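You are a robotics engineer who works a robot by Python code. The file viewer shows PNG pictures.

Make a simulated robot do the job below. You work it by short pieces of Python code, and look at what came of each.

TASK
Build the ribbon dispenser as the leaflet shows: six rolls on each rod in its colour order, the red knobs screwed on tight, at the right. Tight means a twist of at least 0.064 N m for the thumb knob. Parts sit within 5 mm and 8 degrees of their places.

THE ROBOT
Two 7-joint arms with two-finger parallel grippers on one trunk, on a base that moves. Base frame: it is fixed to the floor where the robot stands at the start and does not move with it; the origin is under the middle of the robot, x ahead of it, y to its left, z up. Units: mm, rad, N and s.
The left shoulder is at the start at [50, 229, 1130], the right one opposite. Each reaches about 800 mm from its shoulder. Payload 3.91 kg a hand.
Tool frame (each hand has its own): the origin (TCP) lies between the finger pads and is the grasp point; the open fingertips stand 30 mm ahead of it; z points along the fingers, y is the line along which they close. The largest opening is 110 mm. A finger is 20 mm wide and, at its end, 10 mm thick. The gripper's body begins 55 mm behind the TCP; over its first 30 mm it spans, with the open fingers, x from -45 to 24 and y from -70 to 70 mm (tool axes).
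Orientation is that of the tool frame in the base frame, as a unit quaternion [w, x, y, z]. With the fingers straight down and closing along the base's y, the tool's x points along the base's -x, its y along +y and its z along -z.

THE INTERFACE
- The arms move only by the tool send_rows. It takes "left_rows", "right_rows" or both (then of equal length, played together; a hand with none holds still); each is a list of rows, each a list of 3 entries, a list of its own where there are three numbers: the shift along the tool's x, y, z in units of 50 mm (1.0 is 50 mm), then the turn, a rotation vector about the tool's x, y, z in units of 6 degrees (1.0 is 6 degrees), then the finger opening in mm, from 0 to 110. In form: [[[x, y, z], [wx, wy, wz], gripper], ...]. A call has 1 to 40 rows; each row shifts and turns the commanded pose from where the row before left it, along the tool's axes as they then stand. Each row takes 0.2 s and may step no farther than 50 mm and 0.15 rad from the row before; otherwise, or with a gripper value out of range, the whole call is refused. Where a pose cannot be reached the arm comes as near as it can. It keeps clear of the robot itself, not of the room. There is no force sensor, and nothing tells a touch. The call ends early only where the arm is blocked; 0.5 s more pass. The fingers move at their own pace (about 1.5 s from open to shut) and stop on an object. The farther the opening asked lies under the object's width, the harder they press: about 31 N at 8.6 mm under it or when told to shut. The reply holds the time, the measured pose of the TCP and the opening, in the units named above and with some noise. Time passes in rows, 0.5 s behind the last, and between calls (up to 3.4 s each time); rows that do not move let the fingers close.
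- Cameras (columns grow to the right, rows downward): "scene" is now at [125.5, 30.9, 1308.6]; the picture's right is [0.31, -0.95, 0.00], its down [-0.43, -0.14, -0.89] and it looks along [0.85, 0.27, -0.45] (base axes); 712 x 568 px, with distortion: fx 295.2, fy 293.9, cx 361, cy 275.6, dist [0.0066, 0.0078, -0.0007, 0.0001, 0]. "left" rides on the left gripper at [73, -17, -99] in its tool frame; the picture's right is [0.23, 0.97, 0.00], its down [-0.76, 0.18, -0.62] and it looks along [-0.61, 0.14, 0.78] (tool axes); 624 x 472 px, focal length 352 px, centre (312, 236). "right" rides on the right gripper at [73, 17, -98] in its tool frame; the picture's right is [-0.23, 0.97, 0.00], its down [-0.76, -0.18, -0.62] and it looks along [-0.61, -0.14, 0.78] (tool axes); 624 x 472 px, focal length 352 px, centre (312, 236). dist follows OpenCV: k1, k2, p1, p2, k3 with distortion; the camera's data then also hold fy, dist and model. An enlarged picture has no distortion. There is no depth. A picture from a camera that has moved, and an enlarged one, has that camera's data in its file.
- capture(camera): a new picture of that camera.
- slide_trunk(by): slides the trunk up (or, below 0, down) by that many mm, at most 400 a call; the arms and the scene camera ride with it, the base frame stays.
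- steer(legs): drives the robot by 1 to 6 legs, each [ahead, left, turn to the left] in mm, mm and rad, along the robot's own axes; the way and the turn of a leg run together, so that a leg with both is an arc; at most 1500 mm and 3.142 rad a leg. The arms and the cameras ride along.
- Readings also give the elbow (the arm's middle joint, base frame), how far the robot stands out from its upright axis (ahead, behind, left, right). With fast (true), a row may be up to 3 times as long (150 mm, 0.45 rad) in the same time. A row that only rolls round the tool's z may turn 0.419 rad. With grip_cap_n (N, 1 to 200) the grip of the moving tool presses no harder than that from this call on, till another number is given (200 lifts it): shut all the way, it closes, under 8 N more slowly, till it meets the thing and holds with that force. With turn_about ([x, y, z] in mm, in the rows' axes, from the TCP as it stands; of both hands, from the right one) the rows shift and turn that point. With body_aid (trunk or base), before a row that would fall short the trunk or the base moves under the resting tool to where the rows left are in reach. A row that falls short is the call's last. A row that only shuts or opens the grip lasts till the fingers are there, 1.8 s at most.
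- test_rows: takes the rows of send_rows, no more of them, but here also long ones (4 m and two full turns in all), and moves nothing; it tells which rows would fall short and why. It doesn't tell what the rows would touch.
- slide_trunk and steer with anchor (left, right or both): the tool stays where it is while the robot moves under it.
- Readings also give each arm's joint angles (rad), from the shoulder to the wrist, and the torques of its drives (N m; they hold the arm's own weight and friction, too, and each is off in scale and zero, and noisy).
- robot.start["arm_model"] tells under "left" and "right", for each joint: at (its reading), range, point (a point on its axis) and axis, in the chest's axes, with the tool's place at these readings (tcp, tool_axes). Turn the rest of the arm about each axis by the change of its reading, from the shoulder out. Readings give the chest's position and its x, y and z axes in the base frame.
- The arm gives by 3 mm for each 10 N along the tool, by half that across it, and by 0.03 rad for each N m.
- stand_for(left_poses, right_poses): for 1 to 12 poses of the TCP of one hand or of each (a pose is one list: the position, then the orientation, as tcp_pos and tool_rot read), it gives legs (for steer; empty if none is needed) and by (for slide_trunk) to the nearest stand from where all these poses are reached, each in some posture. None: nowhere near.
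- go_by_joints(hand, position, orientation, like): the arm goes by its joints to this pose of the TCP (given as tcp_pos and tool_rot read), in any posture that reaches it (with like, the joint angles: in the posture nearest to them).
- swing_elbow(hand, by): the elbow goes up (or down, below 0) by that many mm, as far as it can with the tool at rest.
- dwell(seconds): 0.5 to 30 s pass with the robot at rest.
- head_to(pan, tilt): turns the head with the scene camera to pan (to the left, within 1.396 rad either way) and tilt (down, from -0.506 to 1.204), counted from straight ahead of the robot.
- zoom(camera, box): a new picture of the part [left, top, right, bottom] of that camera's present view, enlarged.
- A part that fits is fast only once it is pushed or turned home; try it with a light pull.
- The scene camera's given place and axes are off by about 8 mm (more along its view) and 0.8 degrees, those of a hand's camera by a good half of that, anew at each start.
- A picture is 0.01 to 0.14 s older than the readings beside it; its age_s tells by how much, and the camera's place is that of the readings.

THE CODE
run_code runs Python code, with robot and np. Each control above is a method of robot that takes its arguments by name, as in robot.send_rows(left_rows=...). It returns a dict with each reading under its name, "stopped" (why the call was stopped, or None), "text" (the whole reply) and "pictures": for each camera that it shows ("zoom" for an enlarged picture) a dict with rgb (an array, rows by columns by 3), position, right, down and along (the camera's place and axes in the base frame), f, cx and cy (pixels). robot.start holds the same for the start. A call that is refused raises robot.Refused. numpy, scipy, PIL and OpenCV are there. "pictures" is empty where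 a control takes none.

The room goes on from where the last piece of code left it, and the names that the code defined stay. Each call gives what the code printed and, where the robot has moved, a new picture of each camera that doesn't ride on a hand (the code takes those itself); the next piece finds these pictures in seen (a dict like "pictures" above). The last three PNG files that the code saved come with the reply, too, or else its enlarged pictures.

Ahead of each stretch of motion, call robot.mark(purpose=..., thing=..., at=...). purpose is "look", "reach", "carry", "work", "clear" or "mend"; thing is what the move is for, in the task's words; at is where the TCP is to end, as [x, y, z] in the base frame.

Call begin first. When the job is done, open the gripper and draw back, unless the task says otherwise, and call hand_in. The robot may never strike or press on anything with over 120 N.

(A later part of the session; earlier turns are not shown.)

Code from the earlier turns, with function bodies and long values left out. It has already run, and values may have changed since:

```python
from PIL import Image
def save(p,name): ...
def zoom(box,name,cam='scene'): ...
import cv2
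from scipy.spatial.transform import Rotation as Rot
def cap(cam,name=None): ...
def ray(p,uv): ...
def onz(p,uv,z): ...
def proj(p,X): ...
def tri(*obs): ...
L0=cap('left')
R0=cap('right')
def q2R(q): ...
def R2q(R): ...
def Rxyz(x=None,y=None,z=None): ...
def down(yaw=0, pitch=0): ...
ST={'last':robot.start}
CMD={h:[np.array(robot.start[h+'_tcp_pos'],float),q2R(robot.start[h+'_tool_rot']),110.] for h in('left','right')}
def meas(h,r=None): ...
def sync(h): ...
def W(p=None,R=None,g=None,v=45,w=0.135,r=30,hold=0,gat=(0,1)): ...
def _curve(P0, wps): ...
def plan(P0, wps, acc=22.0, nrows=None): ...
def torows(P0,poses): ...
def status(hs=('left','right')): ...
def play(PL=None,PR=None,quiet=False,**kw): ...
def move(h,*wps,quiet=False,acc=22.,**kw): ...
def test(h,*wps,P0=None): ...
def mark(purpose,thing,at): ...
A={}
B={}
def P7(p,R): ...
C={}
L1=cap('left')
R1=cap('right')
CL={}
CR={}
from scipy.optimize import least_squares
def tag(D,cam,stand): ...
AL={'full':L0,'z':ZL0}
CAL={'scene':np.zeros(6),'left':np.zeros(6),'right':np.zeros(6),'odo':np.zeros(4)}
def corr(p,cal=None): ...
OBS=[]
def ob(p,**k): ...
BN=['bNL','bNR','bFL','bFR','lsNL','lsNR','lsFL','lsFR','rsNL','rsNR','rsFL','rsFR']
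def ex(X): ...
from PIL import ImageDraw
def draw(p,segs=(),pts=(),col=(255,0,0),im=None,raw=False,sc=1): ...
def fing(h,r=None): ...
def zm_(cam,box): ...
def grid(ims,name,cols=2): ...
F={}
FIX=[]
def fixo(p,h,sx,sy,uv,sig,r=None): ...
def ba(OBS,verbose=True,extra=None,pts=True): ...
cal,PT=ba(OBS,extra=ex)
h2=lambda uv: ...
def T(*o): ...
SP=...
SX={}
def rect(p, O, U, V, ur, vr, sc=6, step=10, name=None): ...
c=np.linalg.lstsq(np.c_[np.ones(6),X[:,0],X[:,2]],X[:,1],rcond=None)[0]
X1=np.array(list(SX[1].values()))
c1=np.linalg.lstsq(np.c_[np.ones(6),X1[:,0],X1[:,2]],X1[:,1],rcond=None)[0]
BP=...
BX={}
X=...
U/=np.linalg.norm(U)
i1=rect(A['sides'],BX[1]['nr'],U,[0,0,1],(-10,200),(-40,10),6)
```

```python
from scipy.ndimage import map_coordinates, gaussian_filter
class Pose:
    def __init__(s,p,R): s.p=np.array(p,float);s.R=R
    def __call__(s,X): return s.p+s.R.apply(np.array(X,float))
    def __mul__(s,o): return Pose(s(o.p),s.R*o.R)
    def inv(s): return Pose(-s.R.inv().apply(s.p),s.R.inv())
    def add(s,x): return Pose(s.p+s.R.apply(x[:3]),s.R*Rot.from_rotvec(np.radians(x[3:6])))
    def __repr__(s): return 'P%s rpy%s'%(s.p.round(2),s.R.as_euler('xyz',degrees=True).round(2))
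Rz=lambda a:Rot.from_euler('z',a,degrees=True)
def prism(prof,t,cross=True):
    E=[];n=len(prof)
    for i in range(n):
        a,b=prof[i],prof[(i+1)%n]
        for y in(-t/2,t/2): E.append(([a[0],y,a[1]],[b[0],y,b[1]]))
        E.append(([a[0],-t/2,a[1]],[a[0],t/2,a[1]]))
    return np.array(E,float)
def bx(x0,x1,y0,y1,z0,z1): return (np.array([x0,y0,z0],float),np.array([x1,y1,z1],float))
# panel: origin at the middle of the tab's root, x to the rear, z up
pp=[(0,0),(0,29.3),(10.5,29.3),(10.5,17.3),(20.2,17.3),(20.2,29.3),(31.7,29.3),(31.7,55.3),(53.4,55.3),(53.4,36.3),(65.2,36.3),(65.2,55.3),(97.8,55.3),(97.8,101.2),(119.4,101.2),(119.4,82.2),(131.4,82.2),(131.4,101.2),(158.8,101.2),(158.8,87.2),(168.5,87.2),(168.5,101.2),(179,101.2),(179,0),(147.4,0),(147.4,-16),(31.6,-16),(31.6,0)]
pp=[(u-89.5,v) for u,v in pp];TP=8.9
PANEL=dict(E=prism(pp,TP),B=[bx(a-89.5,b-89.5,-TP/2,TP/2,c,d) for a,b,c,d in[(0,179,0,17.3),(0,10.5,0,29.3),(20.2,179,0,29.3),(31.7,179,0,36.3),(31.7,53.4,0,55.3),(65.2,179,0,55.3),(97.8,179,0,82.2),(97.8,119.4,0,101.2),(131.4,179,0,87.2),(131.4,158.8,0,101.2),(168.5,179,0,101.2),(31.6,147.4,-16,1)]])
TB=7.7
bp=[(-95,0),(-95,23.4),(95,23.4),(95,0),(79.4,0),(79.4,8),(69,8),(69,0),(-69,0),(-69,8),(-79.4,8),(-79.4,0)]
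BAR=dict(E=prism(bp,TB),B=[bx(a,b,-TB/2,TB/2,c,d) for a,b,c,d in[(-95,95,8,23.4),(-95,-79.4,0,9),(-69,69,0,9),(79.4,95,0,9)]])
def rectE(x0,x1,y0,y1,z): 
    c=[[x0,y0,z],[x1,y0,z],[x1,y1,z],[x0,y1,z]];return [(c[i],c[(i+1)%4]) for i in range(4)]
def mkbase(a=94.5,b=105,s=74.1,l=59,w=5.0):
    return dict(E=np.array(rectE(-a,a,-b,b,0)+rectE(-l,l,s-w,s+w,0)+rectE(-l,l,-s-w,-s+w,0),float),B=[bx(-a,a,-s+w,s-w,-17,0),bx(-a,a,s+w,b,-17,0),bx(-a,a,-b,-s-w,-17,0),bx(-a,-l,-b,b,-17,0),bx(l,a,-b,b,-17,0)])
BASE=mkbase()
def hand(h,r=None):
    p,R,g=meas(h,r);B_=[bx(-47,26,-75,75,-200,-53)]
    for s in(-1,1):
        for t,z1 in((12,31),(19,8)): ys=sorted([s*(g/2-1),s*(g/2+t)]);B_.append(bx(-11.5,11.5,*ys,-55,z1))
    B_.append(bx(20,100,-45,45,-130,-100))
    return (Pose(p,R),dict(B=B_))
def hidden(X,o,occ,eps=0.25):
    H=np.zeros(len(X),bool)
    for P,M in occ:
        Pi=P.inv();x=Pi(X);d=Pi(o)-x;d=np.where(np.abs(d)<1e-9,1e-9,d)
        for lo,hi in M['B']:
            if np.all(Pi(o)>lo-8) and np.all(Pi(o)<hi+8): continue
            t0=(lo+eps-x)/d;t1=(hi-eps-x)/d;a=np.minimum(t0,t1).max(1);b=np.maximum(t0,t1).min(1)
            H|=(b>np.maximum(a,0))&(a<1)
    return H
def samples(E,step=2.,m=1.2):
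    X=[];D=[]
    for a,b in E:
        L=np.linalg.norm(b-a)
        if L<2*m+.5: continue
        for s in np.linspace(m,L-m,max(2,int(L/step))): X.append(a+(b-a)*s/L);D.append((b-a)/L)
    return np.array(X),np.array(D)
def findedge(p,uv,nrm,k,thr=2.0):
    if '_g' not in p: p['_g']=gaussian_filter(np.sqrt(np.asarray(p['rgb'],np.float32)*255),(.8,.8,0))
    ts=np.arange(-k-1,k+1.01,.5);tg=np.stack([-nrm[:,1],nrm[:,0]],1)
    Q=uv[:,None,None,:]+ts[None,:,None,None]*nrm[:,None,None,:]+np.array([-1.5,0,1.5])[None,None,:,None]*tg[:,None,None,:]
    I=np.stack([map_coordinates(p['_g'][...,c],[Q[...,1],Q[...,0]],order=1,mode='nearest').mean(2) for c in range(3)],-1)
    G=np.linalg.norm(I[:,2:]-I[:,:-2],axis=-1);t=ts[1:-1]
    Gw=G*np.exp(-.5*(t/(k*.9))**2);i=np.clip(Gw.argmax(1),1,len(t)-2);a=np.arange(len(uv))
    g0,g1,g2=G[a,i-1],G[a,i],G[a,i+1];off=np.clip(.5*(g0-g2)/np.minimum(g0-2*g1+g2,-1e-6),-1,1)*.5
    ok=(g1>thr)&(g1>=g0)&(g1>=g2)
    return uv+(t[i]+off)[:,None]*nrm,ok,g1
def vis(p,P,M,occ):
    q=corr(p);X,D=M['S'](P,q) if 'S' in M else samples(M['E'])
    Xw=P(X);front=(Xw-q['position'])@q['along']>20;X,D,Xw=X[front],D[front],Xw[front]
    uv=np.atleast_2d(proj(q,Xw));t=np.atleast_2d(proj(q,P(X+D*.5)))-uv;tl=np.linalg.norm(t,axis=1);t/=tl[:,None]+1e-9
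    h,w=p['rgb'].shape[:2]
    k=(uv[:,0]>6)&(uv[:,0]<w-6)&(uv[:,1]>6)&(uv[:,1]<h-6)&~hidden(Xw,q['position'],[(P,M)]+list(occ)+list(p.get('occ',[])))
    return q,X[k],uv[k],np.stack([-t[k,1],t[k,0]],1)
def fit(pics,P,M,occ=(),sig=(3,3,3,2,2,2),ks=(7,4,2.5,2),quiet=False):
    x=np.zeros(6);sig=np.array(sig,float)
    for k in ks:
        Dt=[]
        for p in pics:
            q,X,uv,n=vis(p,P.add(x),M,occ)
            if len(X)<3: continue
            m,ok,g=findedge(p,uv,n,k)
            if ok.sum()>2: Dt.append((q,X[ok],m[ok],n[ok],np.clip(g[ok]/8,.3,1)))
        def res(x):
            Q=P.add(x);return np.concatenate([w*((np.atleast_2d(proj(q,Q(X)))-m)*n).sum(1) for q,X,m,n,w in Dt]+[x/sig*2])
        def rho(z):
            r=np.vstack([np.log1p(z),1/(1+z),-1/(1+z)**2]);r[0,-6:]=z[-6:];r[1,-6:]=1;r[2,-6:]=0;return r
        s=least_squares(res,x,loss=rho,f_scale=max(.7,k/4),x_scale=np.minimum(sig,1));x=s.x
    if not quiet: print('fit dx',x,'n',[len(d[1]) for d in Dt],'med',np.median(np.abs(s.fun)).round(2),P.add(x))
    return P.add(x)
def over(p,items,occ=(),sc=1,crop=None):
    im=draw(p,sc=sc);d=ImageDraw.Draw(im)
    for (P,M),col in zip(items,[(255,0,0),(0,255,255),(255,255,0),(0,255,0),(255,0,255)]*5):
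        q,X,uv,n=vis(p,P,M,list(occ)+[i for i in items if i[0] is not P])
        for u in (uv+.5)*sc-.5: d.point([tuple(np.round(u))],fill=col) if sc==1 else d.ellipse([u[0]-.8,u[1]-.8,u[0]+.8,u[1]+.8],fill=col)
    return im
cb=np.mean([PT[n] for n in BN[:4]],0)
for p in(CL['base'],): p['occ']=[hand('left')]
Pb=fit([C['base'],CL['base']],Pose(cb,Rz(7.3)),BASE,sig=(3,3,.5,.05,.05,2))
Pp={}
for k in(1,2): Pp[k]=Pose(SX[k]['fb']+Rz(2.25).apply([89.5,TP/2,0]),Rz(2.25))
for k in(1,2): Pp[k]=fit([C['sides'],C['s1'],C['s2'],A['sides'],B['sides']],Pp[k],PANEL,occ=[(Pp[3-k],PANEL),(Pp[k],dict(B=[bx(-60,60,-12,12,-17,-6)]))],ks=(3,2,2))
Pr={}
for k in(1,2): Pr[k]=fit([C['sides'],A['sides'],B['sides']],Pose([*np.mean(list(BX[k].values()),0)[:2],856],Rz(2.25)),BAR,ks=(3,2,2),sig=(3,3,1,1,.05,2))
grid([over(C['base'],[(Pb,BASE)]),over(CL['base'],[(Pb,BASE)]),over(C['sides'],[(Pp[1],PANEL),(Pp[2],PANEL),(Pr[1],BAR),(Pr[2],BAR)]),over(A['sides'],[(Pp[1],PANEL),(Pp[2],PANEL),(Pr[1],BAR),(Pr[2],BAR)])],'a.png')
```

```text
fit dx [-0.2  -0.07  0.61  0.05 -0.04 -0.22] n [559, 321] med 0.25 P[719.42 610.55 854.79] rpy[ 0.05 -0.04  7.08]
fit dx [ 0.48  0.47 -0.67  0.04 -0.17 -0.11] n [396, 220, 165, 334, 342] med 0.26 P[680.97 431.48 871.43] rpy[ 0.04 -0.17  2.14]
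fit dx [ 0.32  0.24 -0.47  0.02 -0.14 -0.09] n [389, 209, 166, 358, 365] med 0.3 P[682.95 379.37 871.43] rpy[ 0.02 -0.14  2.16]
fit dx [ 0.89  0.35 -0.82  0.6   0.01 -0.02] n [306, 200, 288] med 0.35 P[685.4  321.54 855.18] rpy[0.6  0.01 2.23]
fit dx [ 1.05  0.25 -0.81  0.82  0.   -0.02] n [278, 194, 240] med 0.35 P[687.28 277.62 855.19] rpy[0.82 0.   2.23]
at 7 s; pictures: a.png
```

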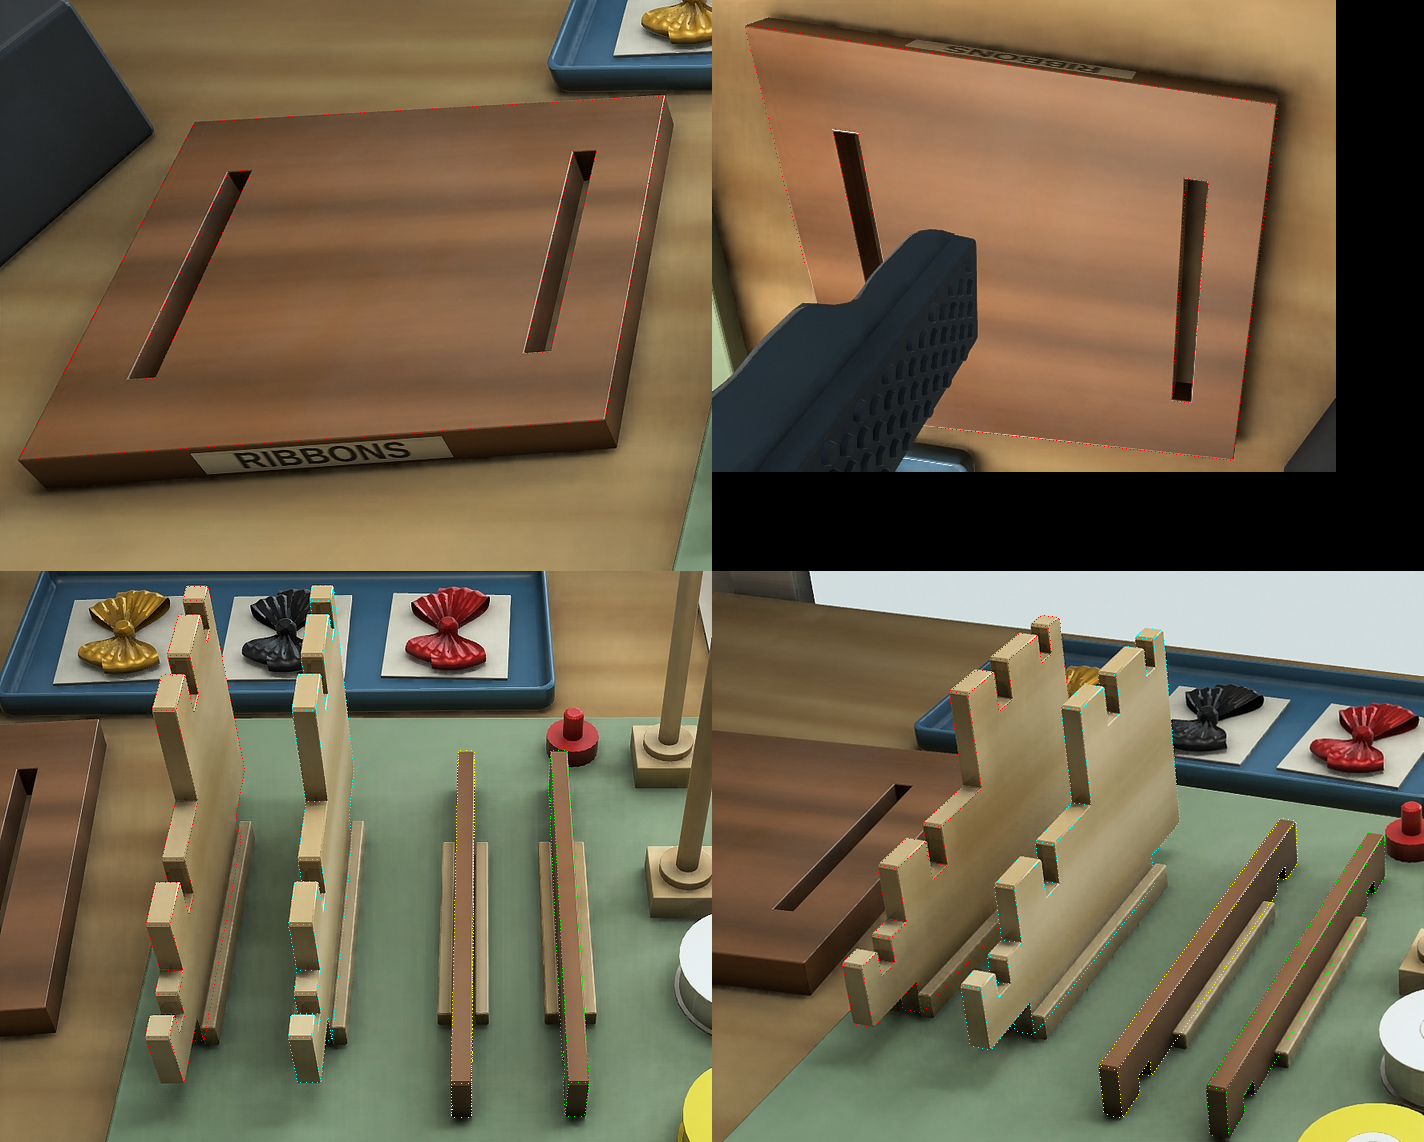

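```python
def yawof(P): return P.R.as_euler('xyz',degrees=True)[2]
gp=Pp[1]([19,0,88]); Rg=down(yawof(Pp[1])); print(gp)
w=[W(gp+[0,0,95],Rg,32,r=45),W(gp+[0,0,55],Rg,32,v=25)]
test('left',*w,W(gp,Rg))
mark('reach','side panel',gp)
move('left',*w)
def capt(cam):
    p=cap(cam);p['cam']=cam;p['stand']=1;p['occ']=[hand('left'),hand('right')];return p
def zat(cam,X,size,ref=None):
    # enlarged picture round the point(s) X; size = least box width in px of the full view
    ref=ref or capt(cam);uv=np.atleast_2d(proj(corr(ref),X));h,w_=ref['rgb'].shape[:2]
    lo,hi=uv.min(0),uv.max(0);bw=max(size,(hi[0]-lo[0])*1.1,(hi[1]-lo[1])*1.1*w_/h);bw=min(bw,w_);bh=bw*h/w_
    c=(lo+hi)/2;c=np.clip(c,[bw/2,bh/2],[w_-bw/2,h-bh/2])
    z=zm_(cam,[c[0]-bw/2,c[1]-bh/2,c[0]+bw/2,c[1]+bh/2]);z['occ']=ref['occ'];return z
l=capt('left');s=zat('scene',[gp+[0,0,30]],120)
def withf(im,p,h): return draw(p,fing(h),col=(0,255,0),im=im)
it=[(Pp[1],PANEL),(Pp[2],PANEL),(Pr[1],BAR),(Pr[2],BAR),(Pb,BASE)]
lz=zat('left',Pp[1]([[-40,0,50],[60,0,101]]),200,l)
grid([withf(over(l,it),l,'left'),withf(over(s,it),s,'left'),withf(over(lz,it),lz,'left')],'a.png')
fit([l,lz],Pp[1],PANEL,occ=[it[1]]);fit([l],Pp[2],PANEL,occ=[it[0]])
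```

```text
[699.7  432.12 959.49]
11 rows: left hand would fall short: row 7, 8, 11 (row 7: joint 1, 2 at its end (1 is at the shoulder); short by 7.0 mm and 0.0 rad; another posture of the arm reaches the last pose; with body_aid the robot looks for a place from which the rows are in reach)
left t 8.7 pos [ 689.1  458.6 1057.7] err [-10.6   26.48  43.21] roterr [ 0.   -0.23 -0.3 ] open 31.9 | q [-1.147, 2.566, 1.346, 1.583, 1.92, -1.581, 0.97] elb [495.1, 688.0, 1239.0] tq [13.24, -0.03, 5.26, -1.8, 0.17, 0.18, -0.13]
fit dx [ 0.97 -1.31 -2.82  0.21  0.63  0.29] n [143, 161] med 0.33 P[682.   430.2  868.61] rpy[0.25 0.46 2.43]
fit dx [ 1.27 -1.69  0.38 -0.15 -0.15  0.36] n [277] med 0.28 P[684.29 377.73 871.81] rpy[-0.14 -0.3   2.52]
at 9 s; pictures: scene, a.png
```

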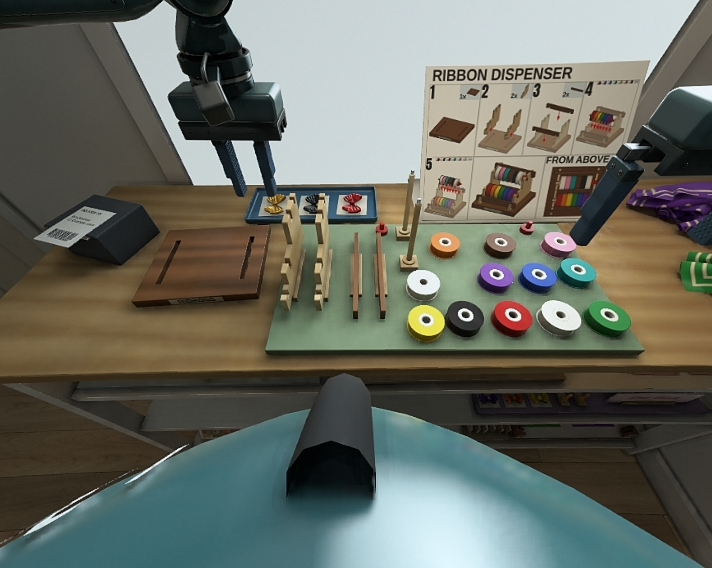

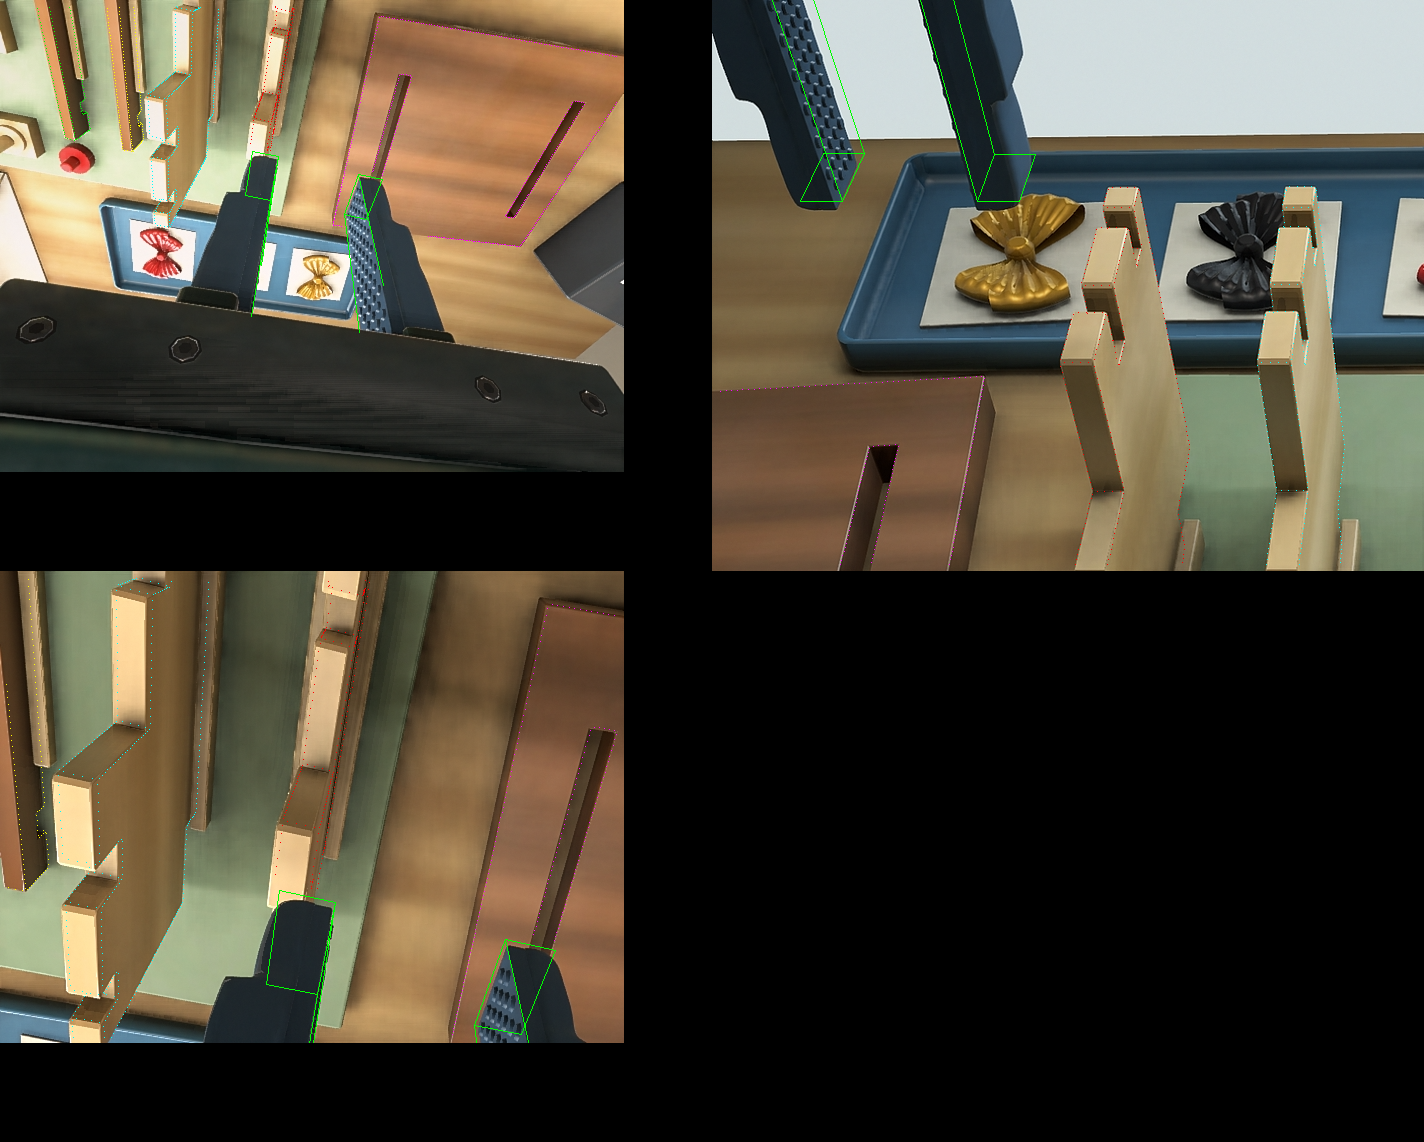

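```python
print(ST['last']['text'][:600]); sync('left')
AM=robot.start['arm_model']
def chest(r=None):
    r=r or ST['last']; return Pose(r['chest position'],Rot.from_matrix(np.array(r['chest axes']).T))
def rod_(a,t):
    K=np.array([[0,-a[2],a[1]],[a[2],0,-a[0]],[-a[1],a[0],0]]);return np.eye(3)+np.sin(t)*K+(1-np.cos(t))*K@K
def fk(h,q,full=False,ch=None):
    m=AM[h];R=np.eye(3);t=np.zeros(3);P=[];Ax=[]
    for i in range(7):
        a=np.array(m['axis'][i]);a=a/np.linalg.norm(a);p=np.array(m['point'][i]);P.append(R@p+t);Ax.append(R@a)
        Q=rod_(a,q[i]-m['at'][i]);t=R@(p-Q@p)+t;R=R@Q
    ch=ch or chest();Cm=ch.R.as_matrix()
    p=Cm@(R@np.array(m['tcp'])+t)+ch.p;Rm=Cm@R@np.array(m['tool_axes']).T
    if full: return p,Rm,np.array(P)@Cm.T+ch.p,np.array(Ax)@Cm.T
    return p,Rm
def ik(h,p,R,q0,wq=1.,marg=0.03):
    rg=np.array(AM[h]['range']);Rm=R.as_matrix();ch=chest();q0=np.clip(q0,rg[:,0]+marg+1e-3,rg[:,1]-marg-1e-3)
    def f(q):
        a,b=fk(h,q,ch=ch);return np.concatenate([a-p,300*Rot.from_matrix(b@Rm.T).as_rotvec(),wq*(q-q0)])
    s=least_squares(f,q0,bounds=(rg[:,0]+marg,rg[:,1]-marg));return s.x,np.linalg.norm(s.fun[:6])
qL=np.array(ST['last']['left_joint angles']);print(fk('left',qL)[0],meas('left')[0]); print(fk('right',ST['last']['right_joint angles'])[0],meas('right')[0])
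for q0 in ([1.8,.5,-1.5,1.5,1.9,-1.6,1],[1.8,.5,-1.3,1.5,-1.2,1.6,-2.1],[1.5,.4,-1.2,1.5,1.8,-1.6,1]):
    q,e=ik('left',gp+[0,0,95],Rg,np.array(q0));print(q,e,'elbow',fk('left',q,True)[2][3])
q,e=ik('left',gp+[0,0,95],Rg,np.array([1.8,.5,-1.5,1.5,1.9,-1.6,1]))
for s in np.linspace(0,1,11):
    a,b,P,_=fk('left',qL+(q-qL)*s,True);print(round(s,1),a,b[:,2],P[3])
```

```text
t: 8.7
left_tcp_pos: [689.1, 458.6, 1057.7]
left_tool_rot: [0.002, -0.016, 1.0, 0.0]
left_opening: 31.9
left_joint angles: [-1.147, 2.566, 1.346, 1.583, 1.92, -1.581, 0.97]
left_joint torques: [13.24, -0.03, 5.26, -1.8, 0.17, 0.18, -0.13]
left_elbow: [495.1, 688.0, 1239.0]
left hand out of reach, approached as far as the arm can: row 8 (row 8: joint 1, 2 at its end (1 is at the shoulder); short by 22.0 mm and 0.0 rad)
right_tcp_pos: [569.3, 20.5, 1086.3]
right_tool_rot: [-0.001, -0.016, 1.0, 0.0]
right_opening: 110.0
right_joint angles: [1.815, 1.19, -1.323, 2.093, -1.239, 1.929, -2.168]
right
[ 688.83  458.45 1056.82] [ 689.1  458.6 1057.7]
[ 568.72   19.66 1087.48] [ 569.3   20.5 1086.3]
[ 1.84  0.5  -1.59  1.51  1.8  -1.69  1.02] 0.00043141783257926743 elbow [ 518.76  668.78 1203.88]
[ 1.79  0.5  -1.52  1.51 -1.39  1.74 -2.11] 0.0007669490304967352 elbow [ 522.18  668.71 1190.47]
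[ 1.66  0.49 -1.34  1.51  1.64 -1.85  1.05] 0.0009655169077240304 elbow [ 529.06  665.06 1160.7 ]
0.0 [ 688.83  458.45 1056.82] [ 0.  0. -1.] [ 495.36  688.58 1236.72]
0.1 [ 695.8   598.48 1106.29] [ 0.1   0.12 -0.99] [ 425.84  740.06 1275.56]
0.2 [ 660.63  720.34 1133.13] [ 0.13  0.13 -0.98] [ 351.14  782.84 1277.06]
0.3 [ 611.91  803.38 1118.16] [ 0.15  0.04 -0.99] [ 290.3   814.61 1243.37]
0.4 [ 581.93  835.26 1068.52] [ 0.16 -0.13 -0.98] [ 259.06  833.55 1186.04]
0.5 [ 587.19  814.31 1010.72] [ 0.16 -0.32 -0.94] [ 265.24  838.5  1123.22]
0.6 [621.   749.49 972.57] [ 0.11 -0.47 -0.88] [ 306.4  829.1 1074.6]
0.7 [661.73 658.13 966.99] [ 0.02 -0.53 -0.85] [ 370.44  805.81 1055.87]
0.8 [689.46 561.87 987.86] [-0.08 -0.47 -0.88] [ 439.21  769.9  1074.41]
0.9 [ 698.94  481.53 1019.95] [-0.1  -0.29 -0.95] [ 493.62  723.39 1127.55]
1.0 [ 699.7   432.12 1054.49] [-0. -0. -1.] [ 518.76  668.78 1203.88]
at 9 s; pictures: none, as the robot has not moved
```

```python
def play(PL=None,PR=None,quiet=False,check=True,**kw):
    P={h:x for h,x in(('left',PL),('right',PR)) if x}
    n=max(len(x) for x in P.values())
    for h in P: P[h]=P[h]+[P[h][-1]]*(n-len(P[h]))
    for i in range(0,n,40):
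        a={h+'_rows':torows(CMD[h],P[h][i:i+40]) for h in P}
        if check:
            t=robot.test_rows(**a)['text']
            if 'every row is in reach' not in t or 'short' in t: print(t); raise RuntimeError('not in reach, nothing moved')
        r=robot.send_rows(**a,**kw); ST['last']=r
        for h in P: CMD[h]=list(P[h][i:i+40][-1])
        odd=[l for l in r['text'].split('\n') if not l.startswith(('t:','left_','right_','trunk travel','robot x','stands out','chest','head pan')) and 'joints allow' not in l]
        if odd: print('NOTE',odd)
        if r['stopped'] or 'out of reach' in r['text']:
            print('STOPPED',r['stopped']); status(P); raise RuntimeError('stopped')
    if not quiet: status(P)
    return r
tgt=gp+[0,0,100]
mark('reach','side panel',tgt)
try:
    r=robot.go_by_joints(hand='left',position=list(map(float,tgt)),orientation=R2q(Rg),like=[1.84,0.5,-1.59,1.51,1.8,-1.69,1.02]);ST['last']=r;print(r['text']);sync('left')
except robot.Refused as e: print('refused',e)
```

```text
t: 14.9
left_tcp_pos: [699.4, 432.3, 1058.9]
left_tool_rot: [-0.002, -0.019, 1.0, 0.0]
left_opening: 31.9
left_joint angles: [1.806, 0.499, -1.532, 1.503, 1.772, -1.737, 1.031]
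left_joint torques: [14.05, -0.33, 5.97, -0.69, 0.11, 0.02, -0.1]
left_elbow: [524.3, 670.3, 1194.0]
right_tcp_pos: [569.7, 20.5, 1086.0]
right_tool_rot: [-0.001, -0.016, 1.0, 0.0]
right_opening: 110.0
right_joint angles: [1.798, 1.192, -1.307, 2.094, -1.244, 1.93, -2.166]
right_joint torques: [7.92, -2.18, 4.4, -1.64, 0.12, -0.01, 0.13]
right_elbow: [405.5, -206.0, 1167.3]
trunk travel left (down, up): [-350.0, 153.0]
robot x, y, heading: [212.1, 299.8, 0.029]
stands out: [541.0, 295.0, 422.0, 576.0]
chest position: [210.0, 297.5, 1130.8]
chest axes: [[0.9995, 0.0324, -0.0001], [-0.0324, 0.9995, 0.0], [0.0001, 0.0, 1.0]]
head pan, tilt: [0.0, 0.85]
at 15 s; pictures: scene
```

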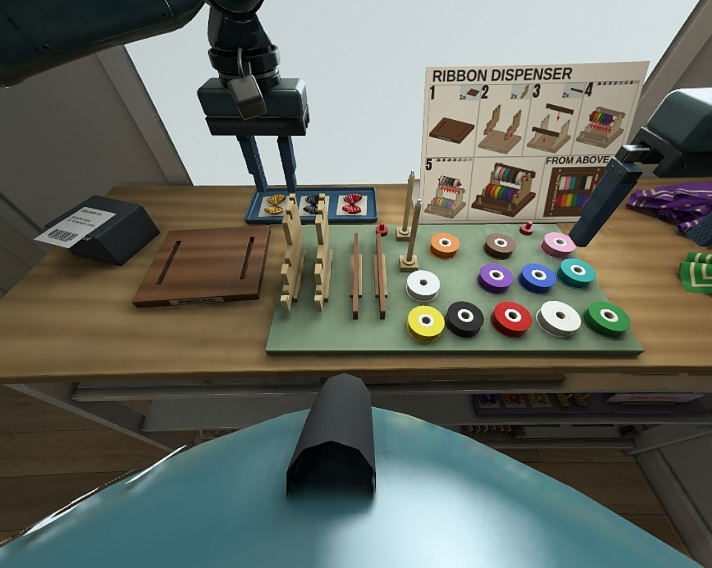

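```python
l_old,lz_old,s_old=l,lz,s
l=capt('left');lz=zat('left',Pp[1]([[-40,0,50],[60,0,101]]),220,l)
sc=capt('scene');s=zat('scene',[meas('left')[0]+[0,0,-30]],110,sc);sb=zat('scene',Pb([[-95,-105,0],[95,105,0],[-95,105,0],[95,-105,0]]),110,sc)
fit([l,lz],Pp[1],PANEL,occ=[it[1]]);fit([l],Pp[2],PANEL,occ=[it[0]]);fit([l],Pb,BASE,sig=(3,3,.01,.01,.01,2));fit([sb],Pb,BASE,sig=(3,3,.01,.01,.01,2))
grid([withf(over(l,it),l,'left'),withf(over(s,it),s,'left'),withf(over(lz,it),lz,'left'),over(sb,it)],'a.png')
print([ (cap('left')['position']) for i in range(3)], [ (cap('left')['along']*100) for i in range(3)])
```

```text
fit dx [ 0.72 -2.22  0.77  0.37  0.04  0.31] n [271, 248] med 0.31 P[681.78 429.28 872.2 ] rpy[ 0.41 -0.13  2.45]
fit dx [ 0.4  -2.45  0.49  0.34  0.85  0.23] n [229] med 0.16 P[683.44 376.94 871.92] rpy[0.36 0.7  2.4 ]
fit dx [-0.13 -1.79  0.    0.   -0.    0.2 ] n [394] med 0.35 P[719.51 608.75 854.79] rpy[ 0.05 -0.04  7.27]
fit dx [ 0.05  0.12  0.    0.   -0.    0.  ] n [579] med 0.16 P[719.46 610.67 854.79] rpy[ 0.05 -0.04  7.08]
[array([ 629.2,  410.7, 1159.6]), array([ 629.2,  410.7, 1159.6]), array([ 629.2,  410.7, 1159.6])] [array([ 59.77,  16.56, -78.45]), array([ 59.77,  16.56, -78.45]), array([ 59.77,  16.56, -78.45])]
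at 15 s; pictures: a.png
```

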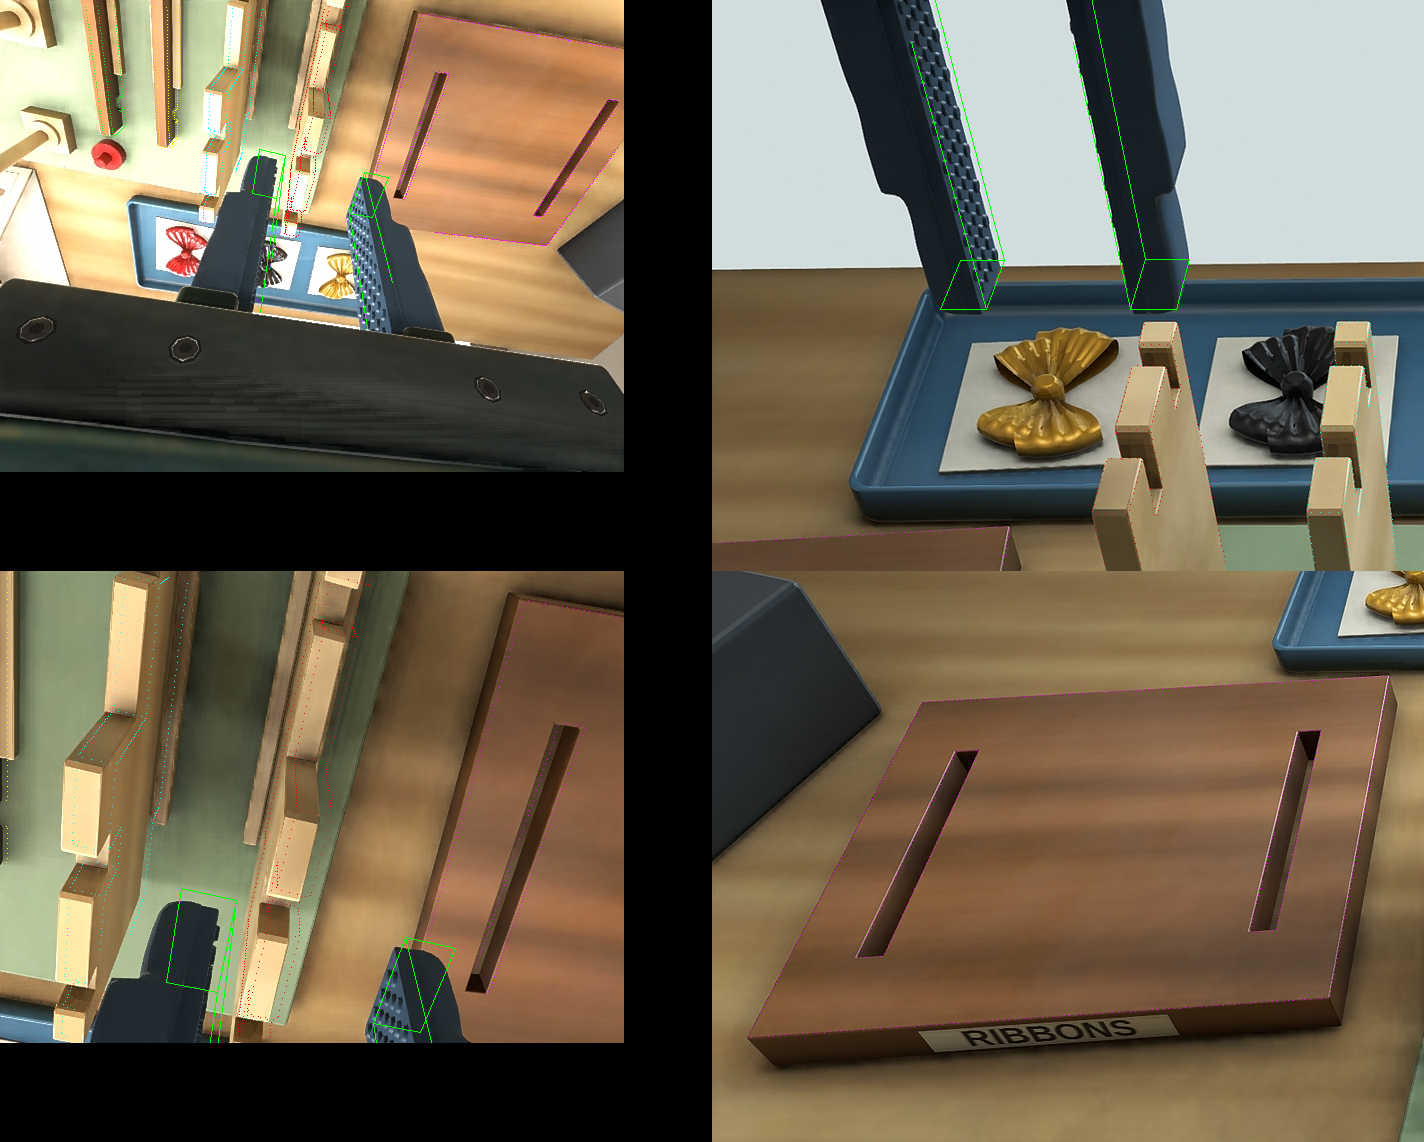

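```python
def campose(p):
    M=np.stack([p['right'],p['down'],p['along']],1).astype(float);U_,_,V_=np.linalg.svd(M);return Pose(p['position'],Rot.from_matrix(U_@V_))
def rel(p,pos,q): 
    X=Pose(pos,q2R(q)).inv()*campose(p);print(X.p,X.R.as_matrix().T.round(4).ravel()*100)
rel(L0,[402.8,392.5,1105.1],[0,0,1,0]);rel(L1,[599.5,702.9,1105.9],[0,-.017,1,0]);rel(l_old,[689.1,458.6,1057.7],[.002,-.016,1,0]);rel(l,[699.4,432.3,1058.9],[-.002,-.019,1,0])
rel(R0,[351.8,-26.3,1087.3],[.001,.001,1,0]);rel(R1,[569.2,20.1,1086.2],[-.001,-.016,1,0]);rel(cap('right'),[569.7,20.5,1086.0],[-.001,-.016,1,0])
r=robot.capture(camera='left');print({k:v for k,v in r.items() if k!='pictures'})
print(sc['position'],C['full']['position'],s_old['position'],sc['along']*100,C['full']['along']*100)
```

```text
[  73.1  -17.3 -100.9] [ 22.66  97.4    0.11 -76.13  17.78 -62.35 -60.75  14.04  78.18]
[ 72.7  -16.44 -99.2 ] [ 22.68  97.39   0.1  -76.15  17.79 -62.33 -60.73  14.06  78.2 ]
[ 71.98 -16.8  -99.19] [ 22.97  97.33  -0.22 -76.13  17.82 -62.35 -60.64  14.49  78.18]
[  71.37  -18.91 -100.42] [ 22.83  97.36  -0.05 -76.15  17.82 -62.32 -60.66  14.27  78.21]
[ 73.74  15.85 -98.05] [-22.64  97.4    0.   -76.38 -17.75 -62.06 -60.45 -14.05  78.42]
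[  72.64   15.43 -100.25] [-22.99  97.32  -0.08 -76.08 -18.02 -62.35 -60.7  -14.27  78.18]
[  72.64   15.43 -100.35] [-23.    97.32  -0.06 -76.1  -18.03 -62.32 -60.66 -14.29  78.21]
{'stopped': None, 'text': 'taken', 'taken': ''}
Traceback (most recent call last):
  File "code25", line 8, in <module>
    print(sc['position'],C['full']['position'],s_old['position'],sc['along']*100,C['full']['along']*100)
                                               ~~~~~^^^^^^^^^^^^
IndexError: invalid index to scalar variable.
at 15 s; pictures: none, as the robot has not moved
```

```python
def mk(p,r_,d_,a_):
    M=np.array([r_,d_,a_],float).T;U_,_,V_=np.linalg.svd(M);return Pose(p,Rot.from_matrix(U_@V_))
MOUNT={'left':mk([72.6,-16.9,-99.5],[.2268,.974,0],[-.7614,.178,-.6234],[-.607,.141,.782]),'right':mk([73,16.3,-99.2],[-.2268,.974,0],[-.7614,-.178,-.6234],[-.607,-.141,.782])}
def settcp(p,pos,q):
    T_=Pose(pos,q2R(q));p['tcp']=T_;X=T_*MOUNT[p['cam']];M=X.R.as_matrix()
    p.setdefault('given',campose(p));p.update(position=X.p,right=M[:,0],down=M[:,1],along=M[:,2])
for p in AL.values(): settcp(p,[402.8,392.5,1105.1],[0,0,1,0])
for p in list(CL.values())+[F['La'],F['Lb']]: settcp(p,[599.5,702.9,1105.9],[0,-.017,1,0])
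for p in(l_old,lz_old): settcp(p,[689.1,458.6,1057.7],[.002,-.016,1,0])
for p in(l,lz): settcp(p,[699.4,432.3,1058.9],[-.002,-.019,1,0])
settcp(R0,[351.8,-26.3,1087.3],[.001,.001,1,0])
for p in list(CR.values())+[F['Ra'],F['Rb']]: settcp(p,[569.4,20.3,1086.2],[-.001,-.016,1,0])
def _fin(p,cam):
    p['cam']=cam;p['stand']=1;p['occ']=[hand('left'),hand('right')]
    if cam!='scene': settcp(p,ST['last'][cam+'_tcp_pos'],ST['last'][cam+'_tool_rot'])
    return p
def capt(cam): return _fin(cap(cam),cam)
def zm_(cam,box): return _fin(robot.zoom(camera=cam,box=[int(round(x)) for x in box])['pictures']['zoom'],cam)
ob(lz,rsNL=(581,157),rsNR=(556,153),rsFL=(486,422),rsFR=(467,420),bNR=(521,24))
fixo(s,'left',1,1,(985-712,313),3);fixo(s,'left',1,-1,(1131-712,313),3)
cal,PT=ba(OBS,extra=ex);CAL.update(cal)
ims=[rect(CR['r1'],PT['red'],[0,-1,0],[1,0,0],(-35,35),(-35,35),8,5),rect(C['r1'],PT['red'],[0,-1,0],[1,0,0],(-35,35),(-35,35),8,5)]
grid(ims,'a.png')
C['top1']=zat('scene',[PT['top1']],50);C['k1']=zat('scene',[[812,255,875]],56);C['h1']=zat('scene',[[714,224,875]],50);C['k2']=zat('scene',[[822,-32,865]],50)
grid([draw(C[k]) for k in('top1','k1','h1','k2')],'b.png')
```

```text
{'scene': array([-0.18, -0.34, -0.11,  4.93,  2.64,  5.96]), 'left': array([ 0.25, -0.17,  0.03, -0.17, -2.88,  5.35]), 'right': array([-0.02,  0.02,  0.16, -2.28,  1.38, -9.94]), 'odo': array([ 0.79,  0.08, -0.13,  0.01])}
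sd [0.06 0.04 0.02 0.46 0.5  0.29 0.09 0.1  0.06 0.42 0.4  0.46 0.11 0.11 0.07 0.49 0.44 0.48 0.47 0.39 0.32 0.03]
rms 0.7457627111811568
bFL [798.67 725.37 855.36] [0.67 0.61 0.6 ]
bFR [824.85 517.42 855.41] [0.84 0.58 0.62]
bNL [611.93 701.82 855.47] [0.4  0.47 0.54]
bNR [637.77 493.89 855.15] [0.52 0.48 0.62]
black [590.52 144.33 875.89] [0.47 0.38 0.63]
blue [681.08   0.08 875.92] [0.6  0.45 0.65]
brown [762.75  43.47 876.06] [0.74 0.44 0.66]
green [599.03 -77.16 876.04] [0.54 0.51 0.67]
lsFL [767.42 695.31 855.39] [0.59 0.55 0.59]
lsFR [768.46 685.39 855.43] [0.6  0.55 0.59]
lsNL [650.67 681.25 855.43] [0.48 0.56 0.58]
lsNR [652.1  670.79 855.53] [0.48 0.53 0.59]
mat [528.77 449.96 856.25] [0.65 0.63 0.81]
orange [759.86 150.87 875.91] [0.81 0.41 0.66]
pink [768.61 -70.6  875.9 ] [0.84 0.57 0.67]
purple [678.28  73.87 876.03] [0.57 0.39 0.64]
red [593.35  70.58 875.95] [0.46 0.36 0.63]
rsFL [785.31 548.24 855.45] [0.63 0.55 0.61]
rsFR [786.57 538.76 855.44] [0.59 0.51 0.61]
rsNL [669.13 534.24 855.27] [0.42 0.42 0.56]
rsNR [670.32 524.23 855.55] [0.42 0.43 0.56]
teal [694.82 -72.32 875.97] [0.66 0.54 0.67]
top1 [ 713.23  224.35 1004.  ] [1.01 0.41 0.68]
top2 [ 797.12  227.55 1004.27] [1.07 0.42 0.66]
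white1 [656.6  203.13 875.98] [0.56 0.39 0.63]
white2 [596.37  -3.36 875.97] [0.51 0.43 0.65]
yellow [579.35 206.94 875.89] [0.46 0.39 0.63]
bad scene 0 rsNR [2.26 1.25]
bad left 0 bNR [0.44 2.33]
bad left 1 bNR [-1.94  3.15]
fix [[2.6, -2.8], [2.2, 7.0], [-2.3, -4.0], [-5.9, 3.8], [2.7, -4.1], [5.8, 1.9], [-3.0, -2.0], [-3.7, 4.0], [-8.3, -7.7], [4.2, 0.0], [0.3, -3.3], [-1.0, -3.8]]
at 15 s; pictures: a.png, b.png
```

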